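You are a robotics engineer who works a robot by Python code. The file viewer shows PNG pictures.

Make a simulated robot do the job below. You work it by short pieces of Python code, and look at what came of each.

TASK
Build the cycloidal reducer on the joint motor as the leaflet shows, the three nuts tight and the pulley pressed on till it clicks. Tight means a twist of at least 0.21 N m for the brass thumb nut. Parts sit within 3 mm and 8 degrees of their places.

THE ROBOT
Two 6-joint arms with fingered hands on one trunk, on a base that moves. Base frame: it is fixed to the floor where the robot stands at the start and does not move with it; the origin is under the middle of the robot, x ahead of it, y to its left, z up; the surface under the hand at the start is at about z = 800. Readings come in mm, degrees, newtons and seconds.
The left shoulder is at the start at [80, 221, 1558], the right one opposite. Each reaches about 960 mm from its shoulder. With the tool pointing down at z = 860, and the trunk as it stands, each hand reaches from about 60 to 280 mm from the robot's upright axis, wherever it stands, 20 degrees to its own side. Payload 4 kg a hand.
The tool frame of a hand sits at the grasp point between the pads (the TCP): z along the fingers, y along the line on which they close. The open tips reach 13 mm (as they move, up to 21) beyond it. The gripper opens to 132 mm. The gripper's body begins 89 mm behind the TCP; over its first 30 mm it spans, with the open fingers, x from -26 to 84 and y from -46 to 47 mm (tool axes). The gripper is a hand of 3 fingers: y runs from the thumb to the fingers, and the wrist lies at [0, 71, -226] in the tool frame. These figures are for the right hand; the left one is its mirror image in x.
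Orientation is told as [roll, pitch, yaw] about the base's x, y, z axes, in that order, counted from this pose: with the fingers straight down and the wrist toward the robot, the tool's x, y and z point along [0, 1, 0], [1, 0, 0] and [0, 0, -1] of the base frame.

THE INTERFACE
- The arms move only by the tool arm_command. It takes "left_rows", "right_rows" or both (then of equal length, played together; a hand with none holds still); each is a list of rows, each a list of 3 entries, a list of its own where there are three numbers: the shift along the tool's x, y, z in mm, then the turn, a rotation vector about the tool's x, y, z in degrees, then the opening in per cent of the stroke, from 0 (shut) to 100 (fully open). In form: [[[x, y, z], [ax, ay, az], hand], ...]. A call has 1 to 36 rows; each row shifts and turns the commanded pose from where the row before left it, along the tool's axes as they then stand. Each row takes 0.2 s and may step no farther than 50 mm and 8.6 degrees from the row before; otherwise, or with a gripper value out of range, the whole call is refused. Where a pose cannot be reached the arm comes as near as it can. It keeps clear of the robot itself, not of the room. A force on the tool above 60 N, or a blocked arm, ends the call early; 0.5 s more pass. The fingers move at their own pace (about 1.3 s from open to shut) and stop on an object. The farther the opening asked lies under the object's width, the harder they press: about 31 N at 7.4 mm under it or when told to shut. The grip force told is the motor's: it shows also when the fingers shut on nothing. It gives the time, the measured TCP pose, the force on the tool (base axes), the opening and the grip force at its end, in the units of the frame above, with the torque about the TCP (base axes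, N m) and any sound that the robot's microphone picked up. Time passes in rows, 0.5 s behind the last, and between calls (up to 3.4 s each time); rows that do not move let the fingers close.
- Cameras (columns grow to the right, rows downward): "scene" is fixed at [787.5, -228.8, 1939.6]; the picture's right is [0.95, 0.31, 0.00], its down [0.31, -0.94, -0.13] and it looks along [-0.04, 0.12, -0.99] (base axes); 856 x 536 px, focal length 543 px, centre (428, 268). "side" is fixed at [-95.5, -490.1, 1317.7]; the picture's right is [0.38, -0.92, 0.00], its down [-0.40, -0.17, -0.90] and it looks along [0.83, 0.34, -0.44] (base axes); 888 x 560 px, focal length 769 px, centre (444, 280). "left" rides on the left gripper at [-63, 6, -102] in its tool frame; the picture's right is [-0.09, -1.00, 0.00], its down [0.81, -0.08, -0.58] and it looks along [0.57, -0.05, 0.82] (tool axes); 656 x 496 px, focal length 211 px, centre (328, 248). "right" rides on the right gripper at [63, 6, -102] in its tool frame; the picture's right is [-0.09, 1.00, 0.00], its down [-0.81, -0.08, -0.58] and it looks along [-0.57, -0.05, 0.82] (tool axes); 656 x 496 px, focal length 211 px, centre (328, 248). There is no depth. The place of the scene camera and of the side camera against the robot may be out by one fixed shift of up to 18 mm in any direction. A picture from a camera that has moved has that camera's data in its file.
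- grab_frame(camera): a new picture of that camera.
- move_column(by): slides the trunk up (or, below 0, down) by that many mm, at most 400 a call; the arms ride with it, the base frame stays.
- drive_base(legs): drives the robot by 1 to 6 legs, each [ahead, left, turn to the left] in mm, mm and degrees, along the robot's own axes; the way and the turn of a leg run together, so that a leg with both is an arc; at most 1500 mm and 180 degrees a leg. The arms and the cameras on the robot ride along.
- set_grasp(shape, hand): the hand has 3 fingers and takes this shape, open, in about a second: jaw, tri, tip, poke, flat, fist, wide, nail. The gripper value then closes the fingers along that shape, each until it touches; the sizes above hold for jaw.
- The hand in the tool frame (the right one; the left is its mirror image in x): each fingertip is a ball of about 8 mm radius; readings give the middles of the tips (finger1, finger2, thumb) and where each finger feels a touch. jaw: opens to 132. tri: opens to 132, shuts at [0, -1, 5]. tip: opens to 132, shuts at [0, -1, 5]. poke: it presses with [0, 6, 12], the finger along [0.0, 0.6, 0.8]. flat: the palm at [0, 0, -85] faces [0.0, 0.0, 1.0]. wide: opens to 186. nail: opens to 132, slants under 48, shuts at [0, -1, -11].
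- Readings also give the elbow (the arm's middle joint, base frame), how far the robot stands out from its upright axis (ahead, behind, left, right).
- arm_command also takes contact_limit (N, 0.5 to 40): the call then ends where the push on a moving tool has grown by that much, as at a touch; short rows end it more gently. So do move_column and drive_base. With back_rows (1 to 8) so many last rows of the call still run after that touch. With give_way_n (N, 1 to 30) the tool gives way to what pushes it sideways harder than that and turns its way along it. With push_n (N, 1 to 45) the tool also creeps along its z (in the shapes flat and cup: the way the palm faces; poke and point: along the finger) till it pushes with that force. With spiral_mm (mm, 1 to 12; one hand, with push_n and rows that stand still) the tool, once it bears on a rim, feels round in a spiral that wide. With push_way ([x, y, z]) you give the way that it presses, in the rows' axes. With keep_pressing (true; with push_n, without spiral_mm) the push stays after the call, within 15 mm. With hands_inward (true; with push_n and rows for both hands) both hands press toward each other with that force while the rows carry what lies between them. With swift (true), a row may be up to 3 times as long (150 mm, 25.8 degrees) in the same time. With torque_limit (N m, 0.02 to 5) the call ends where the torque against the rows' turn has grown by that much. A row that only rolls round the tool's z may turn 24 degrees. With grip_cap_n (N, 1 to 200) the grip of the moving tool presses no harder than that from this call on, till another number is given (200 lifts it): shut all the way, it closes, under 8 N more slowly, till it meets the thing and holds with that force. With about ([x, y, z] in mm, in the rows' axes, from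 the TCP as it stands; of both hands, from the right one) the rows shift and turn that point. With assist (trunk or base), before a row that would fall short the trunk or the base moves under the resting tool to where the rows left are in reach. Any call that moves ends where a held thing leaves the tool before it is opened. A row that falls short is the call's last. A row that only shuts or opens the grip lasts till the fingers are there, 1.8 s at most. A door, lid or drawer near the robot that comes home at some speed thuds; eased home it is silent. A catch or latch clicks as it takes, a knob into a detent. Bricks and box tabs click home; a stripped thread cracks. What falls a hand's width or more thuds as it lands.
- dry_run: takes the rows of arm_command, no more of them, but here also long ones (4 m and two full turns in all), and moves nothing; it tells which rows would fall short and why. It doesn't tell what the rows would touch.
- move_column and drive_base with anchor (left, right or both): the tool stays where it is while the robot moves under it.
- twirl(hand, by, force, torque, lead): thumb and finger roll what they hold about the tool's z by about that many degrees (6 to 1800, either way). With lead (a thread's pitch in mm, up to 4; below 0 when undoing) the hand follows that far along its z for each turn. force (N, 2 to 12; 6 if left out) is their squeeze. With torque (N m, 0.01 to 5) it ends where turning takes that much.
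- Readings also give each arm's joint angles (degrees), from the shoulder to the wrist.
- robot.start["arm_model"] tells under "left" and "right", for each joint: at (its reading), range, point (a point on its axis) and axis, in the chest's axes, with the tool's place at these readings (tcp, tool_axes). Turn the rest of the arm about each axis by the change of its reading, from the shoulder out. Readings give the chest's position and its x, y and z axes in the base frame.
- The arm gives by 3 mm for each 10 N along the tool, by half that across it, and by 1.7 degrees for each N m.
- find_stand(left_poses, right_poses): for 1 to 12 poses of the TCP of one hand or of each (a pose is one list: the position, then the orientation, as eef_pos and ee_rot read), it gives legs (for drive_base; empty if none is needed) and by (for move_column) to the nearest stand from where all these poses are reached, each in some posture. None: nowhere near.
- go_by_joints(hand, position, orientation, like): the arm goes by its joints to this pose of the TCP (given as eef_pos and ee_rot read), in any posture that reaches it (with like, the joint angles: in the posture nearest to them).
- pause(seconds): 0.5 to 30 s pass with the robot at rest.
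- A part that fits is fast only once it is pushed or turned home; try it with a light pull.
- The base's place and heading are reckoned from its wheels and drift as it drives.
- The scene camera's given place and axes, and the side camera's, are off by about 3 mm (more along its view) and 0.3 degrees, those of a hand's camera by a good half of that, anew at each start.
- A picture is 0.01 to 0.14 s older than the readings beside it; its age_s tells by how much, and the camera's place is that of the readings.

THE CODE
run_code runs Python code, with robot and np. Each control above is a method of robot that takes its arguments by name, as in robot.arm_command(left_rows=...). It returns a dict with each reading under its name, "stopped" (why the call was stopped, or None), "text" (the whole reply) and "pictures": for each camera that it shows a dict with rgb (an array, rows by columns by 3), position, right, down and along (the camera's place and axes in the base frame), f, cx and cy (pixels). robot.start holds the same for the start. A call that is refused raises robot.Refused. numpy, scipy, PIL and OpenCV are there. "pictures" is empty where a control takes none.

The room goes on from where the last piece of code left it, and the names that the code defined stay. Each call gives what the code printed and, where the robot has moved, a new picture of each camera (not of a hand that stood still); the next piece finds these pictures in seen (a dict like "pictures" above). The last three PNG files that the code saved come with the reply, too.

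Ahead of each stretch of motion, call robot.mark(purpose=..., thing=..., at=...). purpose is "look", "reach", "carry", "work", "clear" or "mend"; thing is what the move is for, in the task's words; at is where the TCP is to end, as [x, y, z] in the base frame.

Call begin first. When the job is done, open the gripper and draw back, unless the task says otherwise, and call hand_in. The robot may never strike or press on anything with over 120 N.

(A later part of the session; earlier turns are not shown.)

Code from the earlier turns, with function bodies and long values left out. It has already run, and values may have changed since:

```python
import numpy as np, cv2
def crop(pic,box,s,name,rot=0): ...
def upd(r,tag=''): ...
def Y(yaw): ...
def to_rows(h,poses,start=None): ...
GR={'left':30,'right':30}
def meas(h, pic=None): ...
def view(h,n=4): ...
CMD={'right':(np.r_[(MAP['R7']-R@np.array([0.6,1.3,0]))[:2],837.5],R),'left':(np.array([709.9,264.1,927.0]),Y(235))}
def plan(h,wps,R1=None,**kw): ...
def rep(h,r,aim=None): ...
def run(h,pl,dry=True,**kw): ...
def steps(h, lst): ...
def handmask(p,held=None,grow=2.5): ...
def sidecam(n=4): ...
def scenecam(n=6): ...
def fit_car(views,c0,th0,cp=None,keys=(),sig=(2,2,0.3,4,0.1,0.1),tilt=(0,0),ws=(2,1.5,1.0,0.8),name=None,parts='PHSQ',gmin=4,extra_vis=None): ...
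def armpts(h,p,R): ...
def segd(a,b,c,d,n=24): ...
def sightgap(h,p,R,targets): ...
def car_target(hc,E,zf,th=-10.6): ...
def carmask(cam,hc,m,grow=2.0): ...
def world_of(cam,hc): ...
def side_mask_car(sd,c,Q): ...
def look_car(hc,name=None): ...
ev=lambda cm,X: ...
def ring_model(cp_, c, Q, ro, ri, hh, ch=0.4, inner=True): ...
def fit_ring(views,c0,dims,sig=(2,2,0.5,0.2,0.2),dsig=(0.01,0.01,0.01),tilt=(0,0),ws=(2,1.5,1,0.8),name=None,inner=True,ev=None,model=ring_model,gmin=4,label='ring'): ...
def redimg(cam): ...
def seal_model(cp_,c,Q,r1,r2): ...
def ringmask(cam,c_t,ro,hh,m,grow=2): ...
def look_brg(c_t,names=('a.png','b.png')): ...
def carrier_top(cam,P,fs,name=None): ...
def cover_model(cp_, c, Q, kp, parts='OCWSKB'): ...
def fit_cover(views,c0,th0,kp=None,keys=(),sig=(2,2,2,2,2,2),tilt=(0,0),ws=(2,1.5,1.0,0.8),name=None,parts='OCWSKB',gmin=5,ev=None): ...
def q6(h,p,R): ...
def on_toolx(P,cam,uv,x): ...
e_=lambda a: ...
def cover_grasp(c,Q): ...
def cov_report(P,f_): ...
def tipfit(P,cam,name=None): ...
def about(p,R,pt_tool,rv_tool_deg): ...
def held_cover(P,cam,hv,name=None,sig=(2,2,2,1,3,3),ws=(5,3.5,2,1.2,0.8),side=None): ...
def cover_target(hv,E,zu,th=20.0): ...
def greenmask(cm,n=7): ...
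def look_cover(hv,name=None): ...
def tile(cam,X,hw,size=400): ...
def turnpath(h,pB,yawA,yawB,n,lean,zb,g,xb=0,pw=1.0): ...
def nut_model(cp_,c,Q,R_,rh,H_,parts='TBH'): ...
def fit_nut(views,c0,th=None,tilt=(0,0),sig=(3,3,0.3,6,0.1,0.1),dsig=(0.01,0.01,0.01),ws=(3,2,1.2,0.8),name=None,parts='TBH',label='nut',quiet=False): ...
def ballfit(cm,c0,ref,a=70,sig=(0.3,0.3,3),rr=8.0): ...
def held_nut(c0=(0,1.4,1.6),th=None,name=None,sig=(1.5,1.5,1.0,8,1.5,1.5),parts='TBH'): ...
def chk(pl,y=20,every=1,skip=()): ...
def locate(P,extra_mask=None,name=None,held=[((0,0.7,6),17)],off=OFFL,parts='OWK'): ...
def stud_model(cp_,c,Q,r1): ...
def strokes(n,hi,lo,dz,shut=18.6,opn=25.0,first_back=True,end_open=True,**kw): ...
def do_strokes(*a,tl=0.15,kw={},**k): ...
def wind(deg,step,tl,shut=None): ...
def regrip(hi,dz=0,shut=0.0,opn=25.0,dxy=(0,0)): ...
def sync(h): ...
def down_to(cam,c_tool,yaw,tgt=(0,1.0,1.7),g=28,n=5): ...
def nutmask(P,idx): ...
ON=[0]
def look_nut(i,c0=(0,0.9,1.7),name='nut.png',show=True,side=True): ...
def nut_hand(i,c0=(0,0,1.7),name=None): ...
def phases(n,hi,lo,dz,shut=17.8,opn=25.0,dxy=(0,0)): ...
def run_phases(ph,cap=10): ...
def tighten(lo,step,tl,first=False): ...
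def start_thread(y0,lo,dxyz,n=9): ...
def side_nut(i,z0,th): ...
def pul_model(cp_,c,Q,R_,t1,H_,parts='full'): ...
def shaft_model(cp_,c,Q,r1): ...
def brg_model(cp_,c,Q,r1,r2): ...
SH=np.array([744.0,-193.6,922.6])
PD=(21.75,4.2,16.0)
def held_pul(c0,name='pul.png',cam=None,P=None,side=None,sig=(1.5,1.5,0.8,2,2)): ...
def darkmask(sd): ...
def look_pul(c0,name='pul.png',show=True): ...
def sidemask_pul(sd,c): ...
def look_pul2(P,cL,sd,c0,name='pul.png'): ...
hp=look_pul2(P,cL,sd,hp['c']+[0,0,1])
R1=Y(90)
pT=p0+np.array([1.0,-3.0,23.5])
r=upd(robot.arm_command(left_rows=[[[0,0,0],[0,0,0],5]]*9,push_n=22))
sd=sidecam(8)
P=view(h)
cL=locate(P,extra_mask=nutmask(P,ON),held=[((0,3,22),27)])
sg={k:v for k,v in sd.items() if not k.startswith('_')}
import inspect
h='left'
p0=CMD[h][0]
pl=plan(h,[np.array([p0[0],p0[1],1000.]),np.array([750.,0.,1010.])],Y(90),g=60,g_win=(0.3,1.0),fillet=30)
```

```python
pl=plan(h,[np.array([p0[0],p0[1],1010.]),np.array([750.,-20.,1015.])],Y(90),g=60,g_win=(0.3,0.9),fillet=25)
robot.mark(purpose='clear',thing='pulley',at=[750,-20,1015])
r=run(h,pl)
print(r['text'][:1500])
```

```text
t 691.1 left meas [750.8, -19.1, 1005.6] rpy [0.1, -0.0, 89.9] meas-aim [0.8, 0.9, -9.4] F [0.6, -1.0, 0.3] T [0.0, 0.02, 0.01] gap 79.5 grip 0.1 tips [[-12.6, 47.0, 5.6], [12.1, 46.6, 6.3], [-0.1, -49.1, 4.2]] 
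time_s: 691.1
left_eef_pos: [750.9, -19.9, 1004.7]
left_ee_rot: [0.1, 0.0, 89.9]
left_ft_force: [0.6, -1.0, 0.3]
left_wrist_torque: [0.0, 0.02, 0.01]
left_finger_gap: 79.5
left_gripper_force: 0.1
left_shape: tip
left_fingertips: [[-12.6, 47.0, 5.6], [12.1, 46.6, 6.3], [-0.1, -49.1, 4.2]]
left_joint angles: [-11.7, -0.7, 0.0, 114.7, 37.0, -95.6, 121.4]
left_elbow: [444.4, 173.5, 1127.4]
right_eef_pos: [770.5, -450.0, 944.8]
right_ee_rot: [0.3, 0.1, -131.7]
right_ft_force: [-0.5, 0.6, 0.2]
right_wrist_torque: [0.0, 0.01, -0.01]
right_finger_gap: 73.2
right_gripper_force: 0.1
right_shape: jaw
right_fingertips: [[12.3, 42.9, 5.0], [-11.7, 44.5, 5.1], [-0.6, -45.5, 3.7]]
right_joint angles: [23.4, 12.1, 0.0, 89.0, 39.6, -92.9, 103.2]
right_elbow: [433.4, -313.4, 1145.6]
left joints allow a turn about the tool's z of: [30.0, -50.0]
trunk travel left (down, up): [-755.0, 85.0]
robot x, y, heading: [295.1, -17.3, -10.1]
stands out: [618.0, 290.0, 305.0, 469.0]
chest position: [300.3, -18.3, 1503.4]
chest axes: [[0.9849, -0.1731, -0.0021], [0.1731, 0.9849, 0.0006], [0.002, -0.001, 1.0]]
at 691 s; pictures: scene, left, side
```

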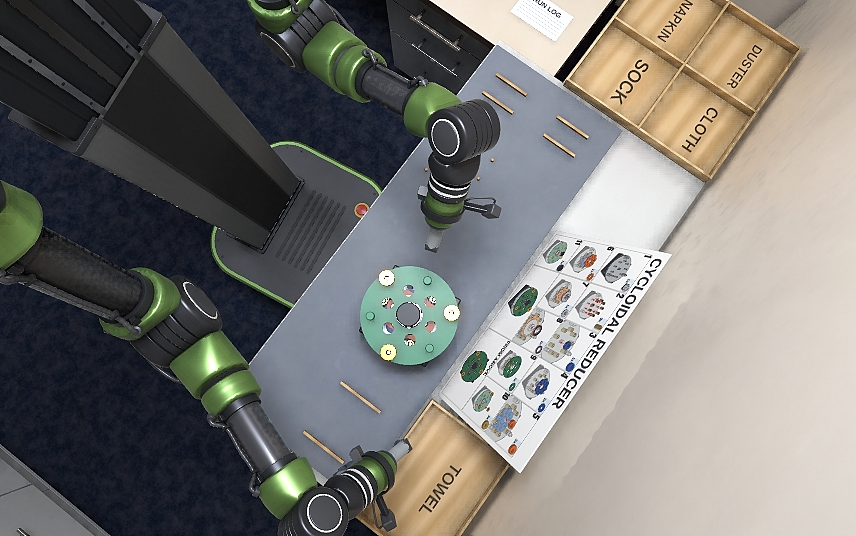

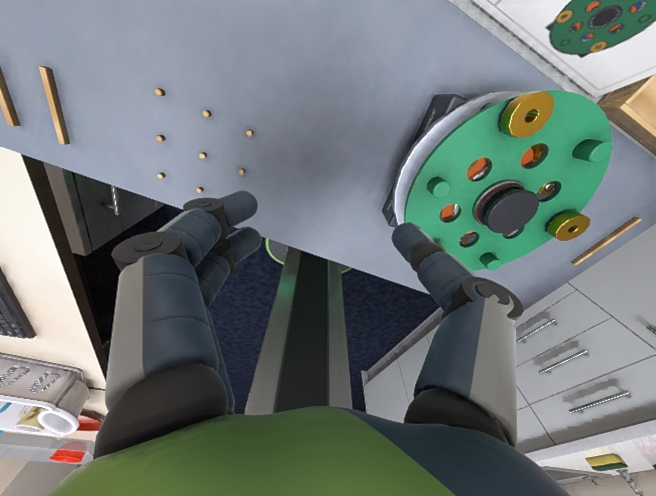

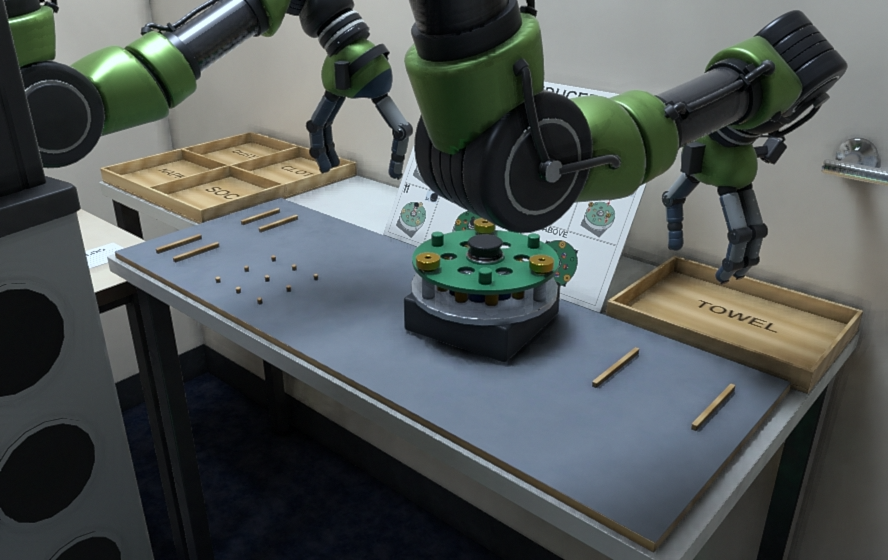

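```python
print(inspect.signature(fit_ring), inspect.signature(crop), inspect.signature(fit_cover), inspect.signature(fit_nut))
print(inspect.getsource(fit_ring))
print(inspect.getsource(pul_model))
print(PD, SH)
crop(seen['side'],(395,200,585,370),6,'f_side.png')
crop(seen['left'],(380,70,630,290),4,'f_left.png')
crop(seen['scene'],(345,250,475,380),7,'f_scene.png')
```

```text
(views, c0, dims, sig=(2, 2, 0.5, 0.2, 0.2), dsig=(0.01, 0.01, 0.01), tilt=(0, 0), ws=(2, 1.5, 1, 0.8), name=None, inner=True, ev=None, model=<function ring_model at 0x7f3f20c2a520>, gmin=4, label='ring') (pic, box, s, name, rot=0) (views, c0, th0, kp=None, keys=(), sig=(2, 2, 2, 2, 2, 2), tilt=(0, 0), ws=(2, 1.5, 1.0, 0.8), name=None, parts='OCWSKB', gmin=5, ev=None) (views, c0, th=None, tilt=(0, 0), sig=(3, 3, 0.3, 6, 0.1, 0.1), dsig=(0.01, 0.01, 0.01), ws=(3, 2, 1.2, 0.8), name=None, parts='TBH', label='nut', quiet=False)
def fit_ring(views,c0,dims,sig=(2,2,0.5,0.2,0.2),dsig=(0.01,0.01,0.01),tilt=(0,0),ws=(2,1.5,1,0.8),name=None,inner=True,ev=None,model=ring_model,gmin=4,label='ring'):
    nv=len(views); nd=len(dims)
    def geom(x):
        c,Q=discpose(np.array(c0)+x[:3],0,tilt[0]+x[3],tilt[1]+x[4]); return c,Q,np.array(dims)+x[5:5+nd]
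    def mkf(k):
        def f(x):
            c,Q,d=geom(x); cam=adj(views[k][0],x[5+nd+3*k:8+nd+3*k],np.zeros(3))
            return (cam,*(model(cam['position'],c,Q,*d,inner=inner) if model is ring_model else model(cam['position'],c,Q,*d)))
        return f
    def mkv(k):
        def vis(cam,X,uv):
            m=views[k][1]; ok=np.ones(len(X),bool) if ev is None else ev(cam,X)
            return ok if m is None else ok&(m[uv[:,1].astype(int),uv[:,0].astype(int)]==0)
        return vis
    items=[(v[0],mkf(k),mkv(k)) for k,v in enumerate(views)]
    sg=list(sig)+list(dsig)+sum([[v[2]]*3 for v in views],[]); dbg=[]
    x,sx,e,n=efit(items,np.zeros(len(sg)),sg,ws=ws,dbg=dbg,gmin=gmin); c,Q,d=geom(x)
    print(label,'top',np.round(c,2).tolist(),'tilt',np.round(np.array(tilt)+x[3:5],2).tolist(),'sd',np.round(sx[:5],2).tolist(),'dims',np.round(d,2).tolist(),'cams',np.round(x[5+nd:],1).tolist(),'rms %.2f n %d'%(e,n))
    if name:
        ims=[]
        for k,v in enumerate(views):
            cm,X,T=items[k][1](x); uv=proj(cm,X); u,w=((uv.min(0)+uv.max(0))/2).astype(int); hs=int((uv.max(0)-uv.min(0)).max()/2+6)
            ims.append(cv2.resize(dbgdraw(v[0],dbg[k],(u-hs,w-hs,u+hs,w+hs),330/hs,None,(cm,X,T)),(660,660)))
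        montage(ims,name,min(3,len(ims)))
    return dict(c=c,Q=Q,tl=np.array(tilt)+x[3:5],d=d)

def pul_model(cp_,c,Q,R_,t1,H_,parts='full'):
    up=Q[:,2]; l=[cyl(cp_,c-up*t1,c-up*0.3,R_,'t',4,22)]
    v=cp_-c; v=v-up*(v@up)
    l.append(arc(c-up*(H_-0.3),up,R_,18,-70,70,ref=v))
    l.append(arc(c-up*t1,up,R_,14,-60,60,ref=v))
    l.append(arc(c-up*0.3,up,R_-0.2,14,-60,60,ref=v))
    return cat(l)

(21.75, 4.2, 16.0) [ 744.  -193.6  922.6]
at 691 s; pictures: f_side.png, f_left.png, f_scene.png
```

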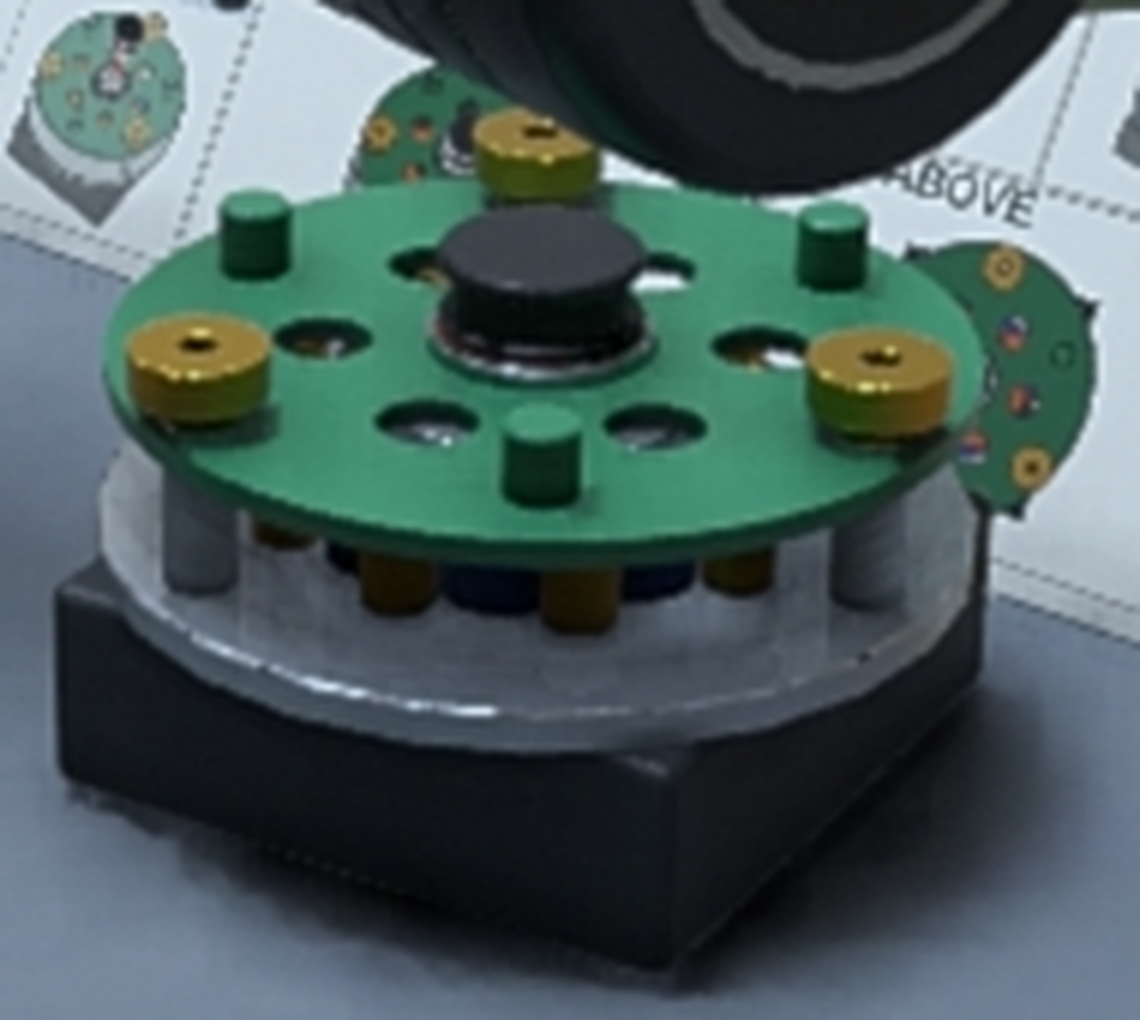

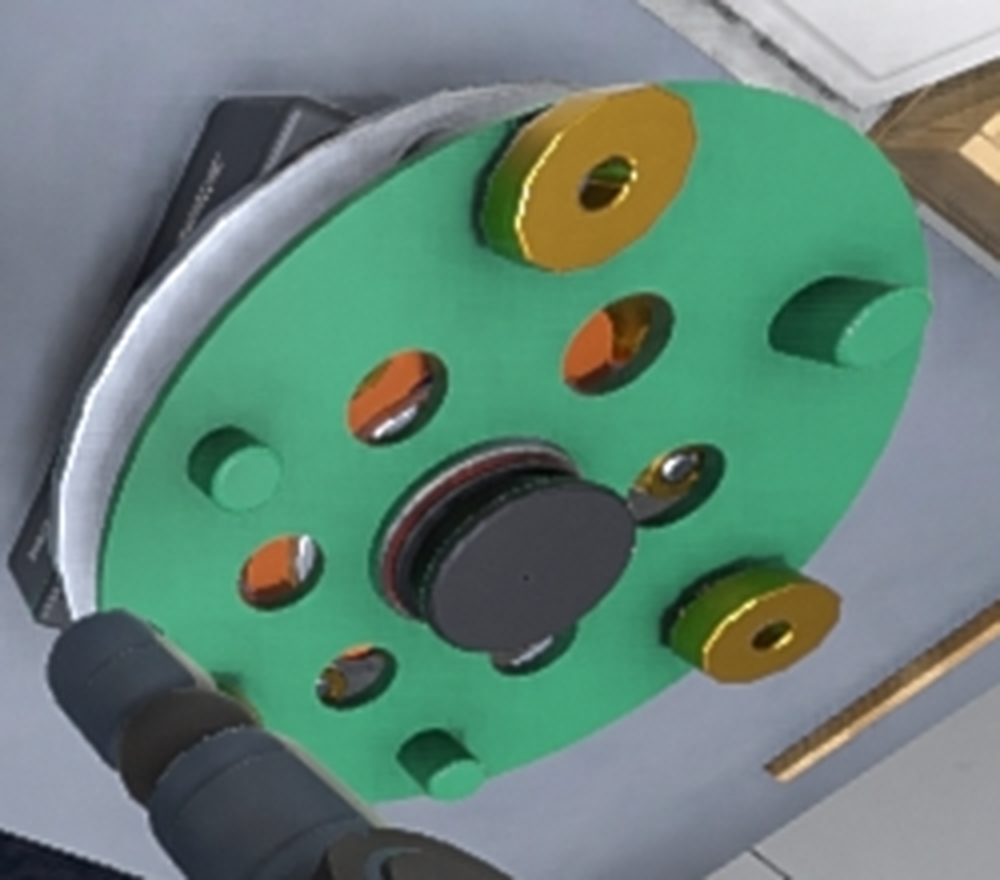

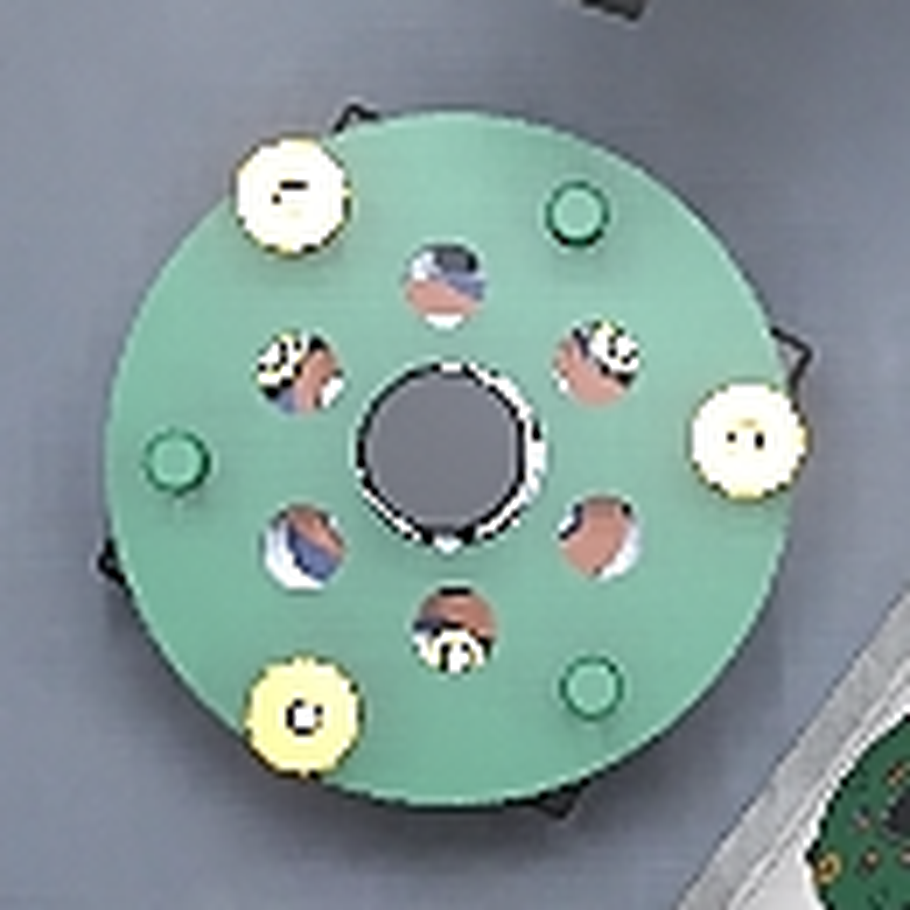

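```python
s_=sidecam(6); c_=scenecam(6)
res=fit_ring([(s_,None,0.05),(c_,None,0.05)],[744.0,-193.6,927.6],PD,sig=(2,2,2,1,1),model=pul_model,name='pul_final.png',label='pulley')
```

```text
pulley top [743.93, -193.63, 926.92] tilt [0.24, -0.7] sd [0.18, 0.18, 0.17, 0.54, 0.42] dims [21.75, 4.2, 16.0] cams [0.0, -0.0, 0.0, -0.0, 0.0, -0.0] rms 0.23 n 128
at 691 s; pictures: pul_final.png
```

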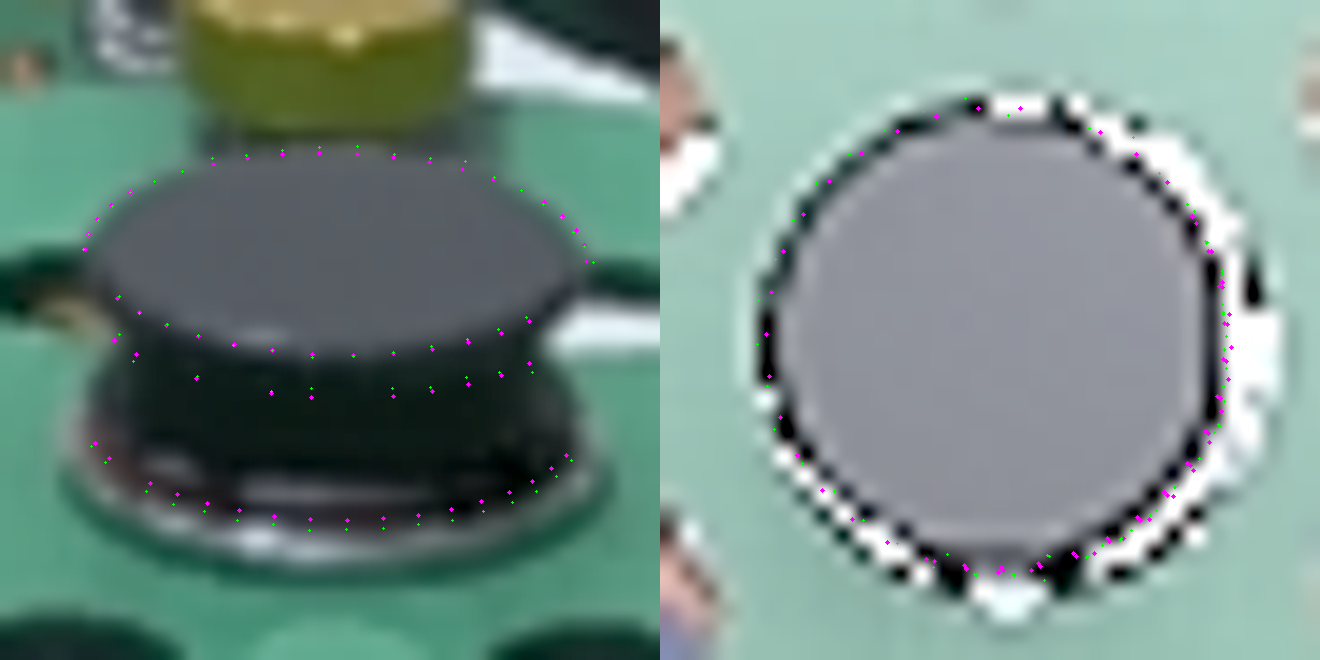

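Request:
hand_in()

```text
Handed in.
```

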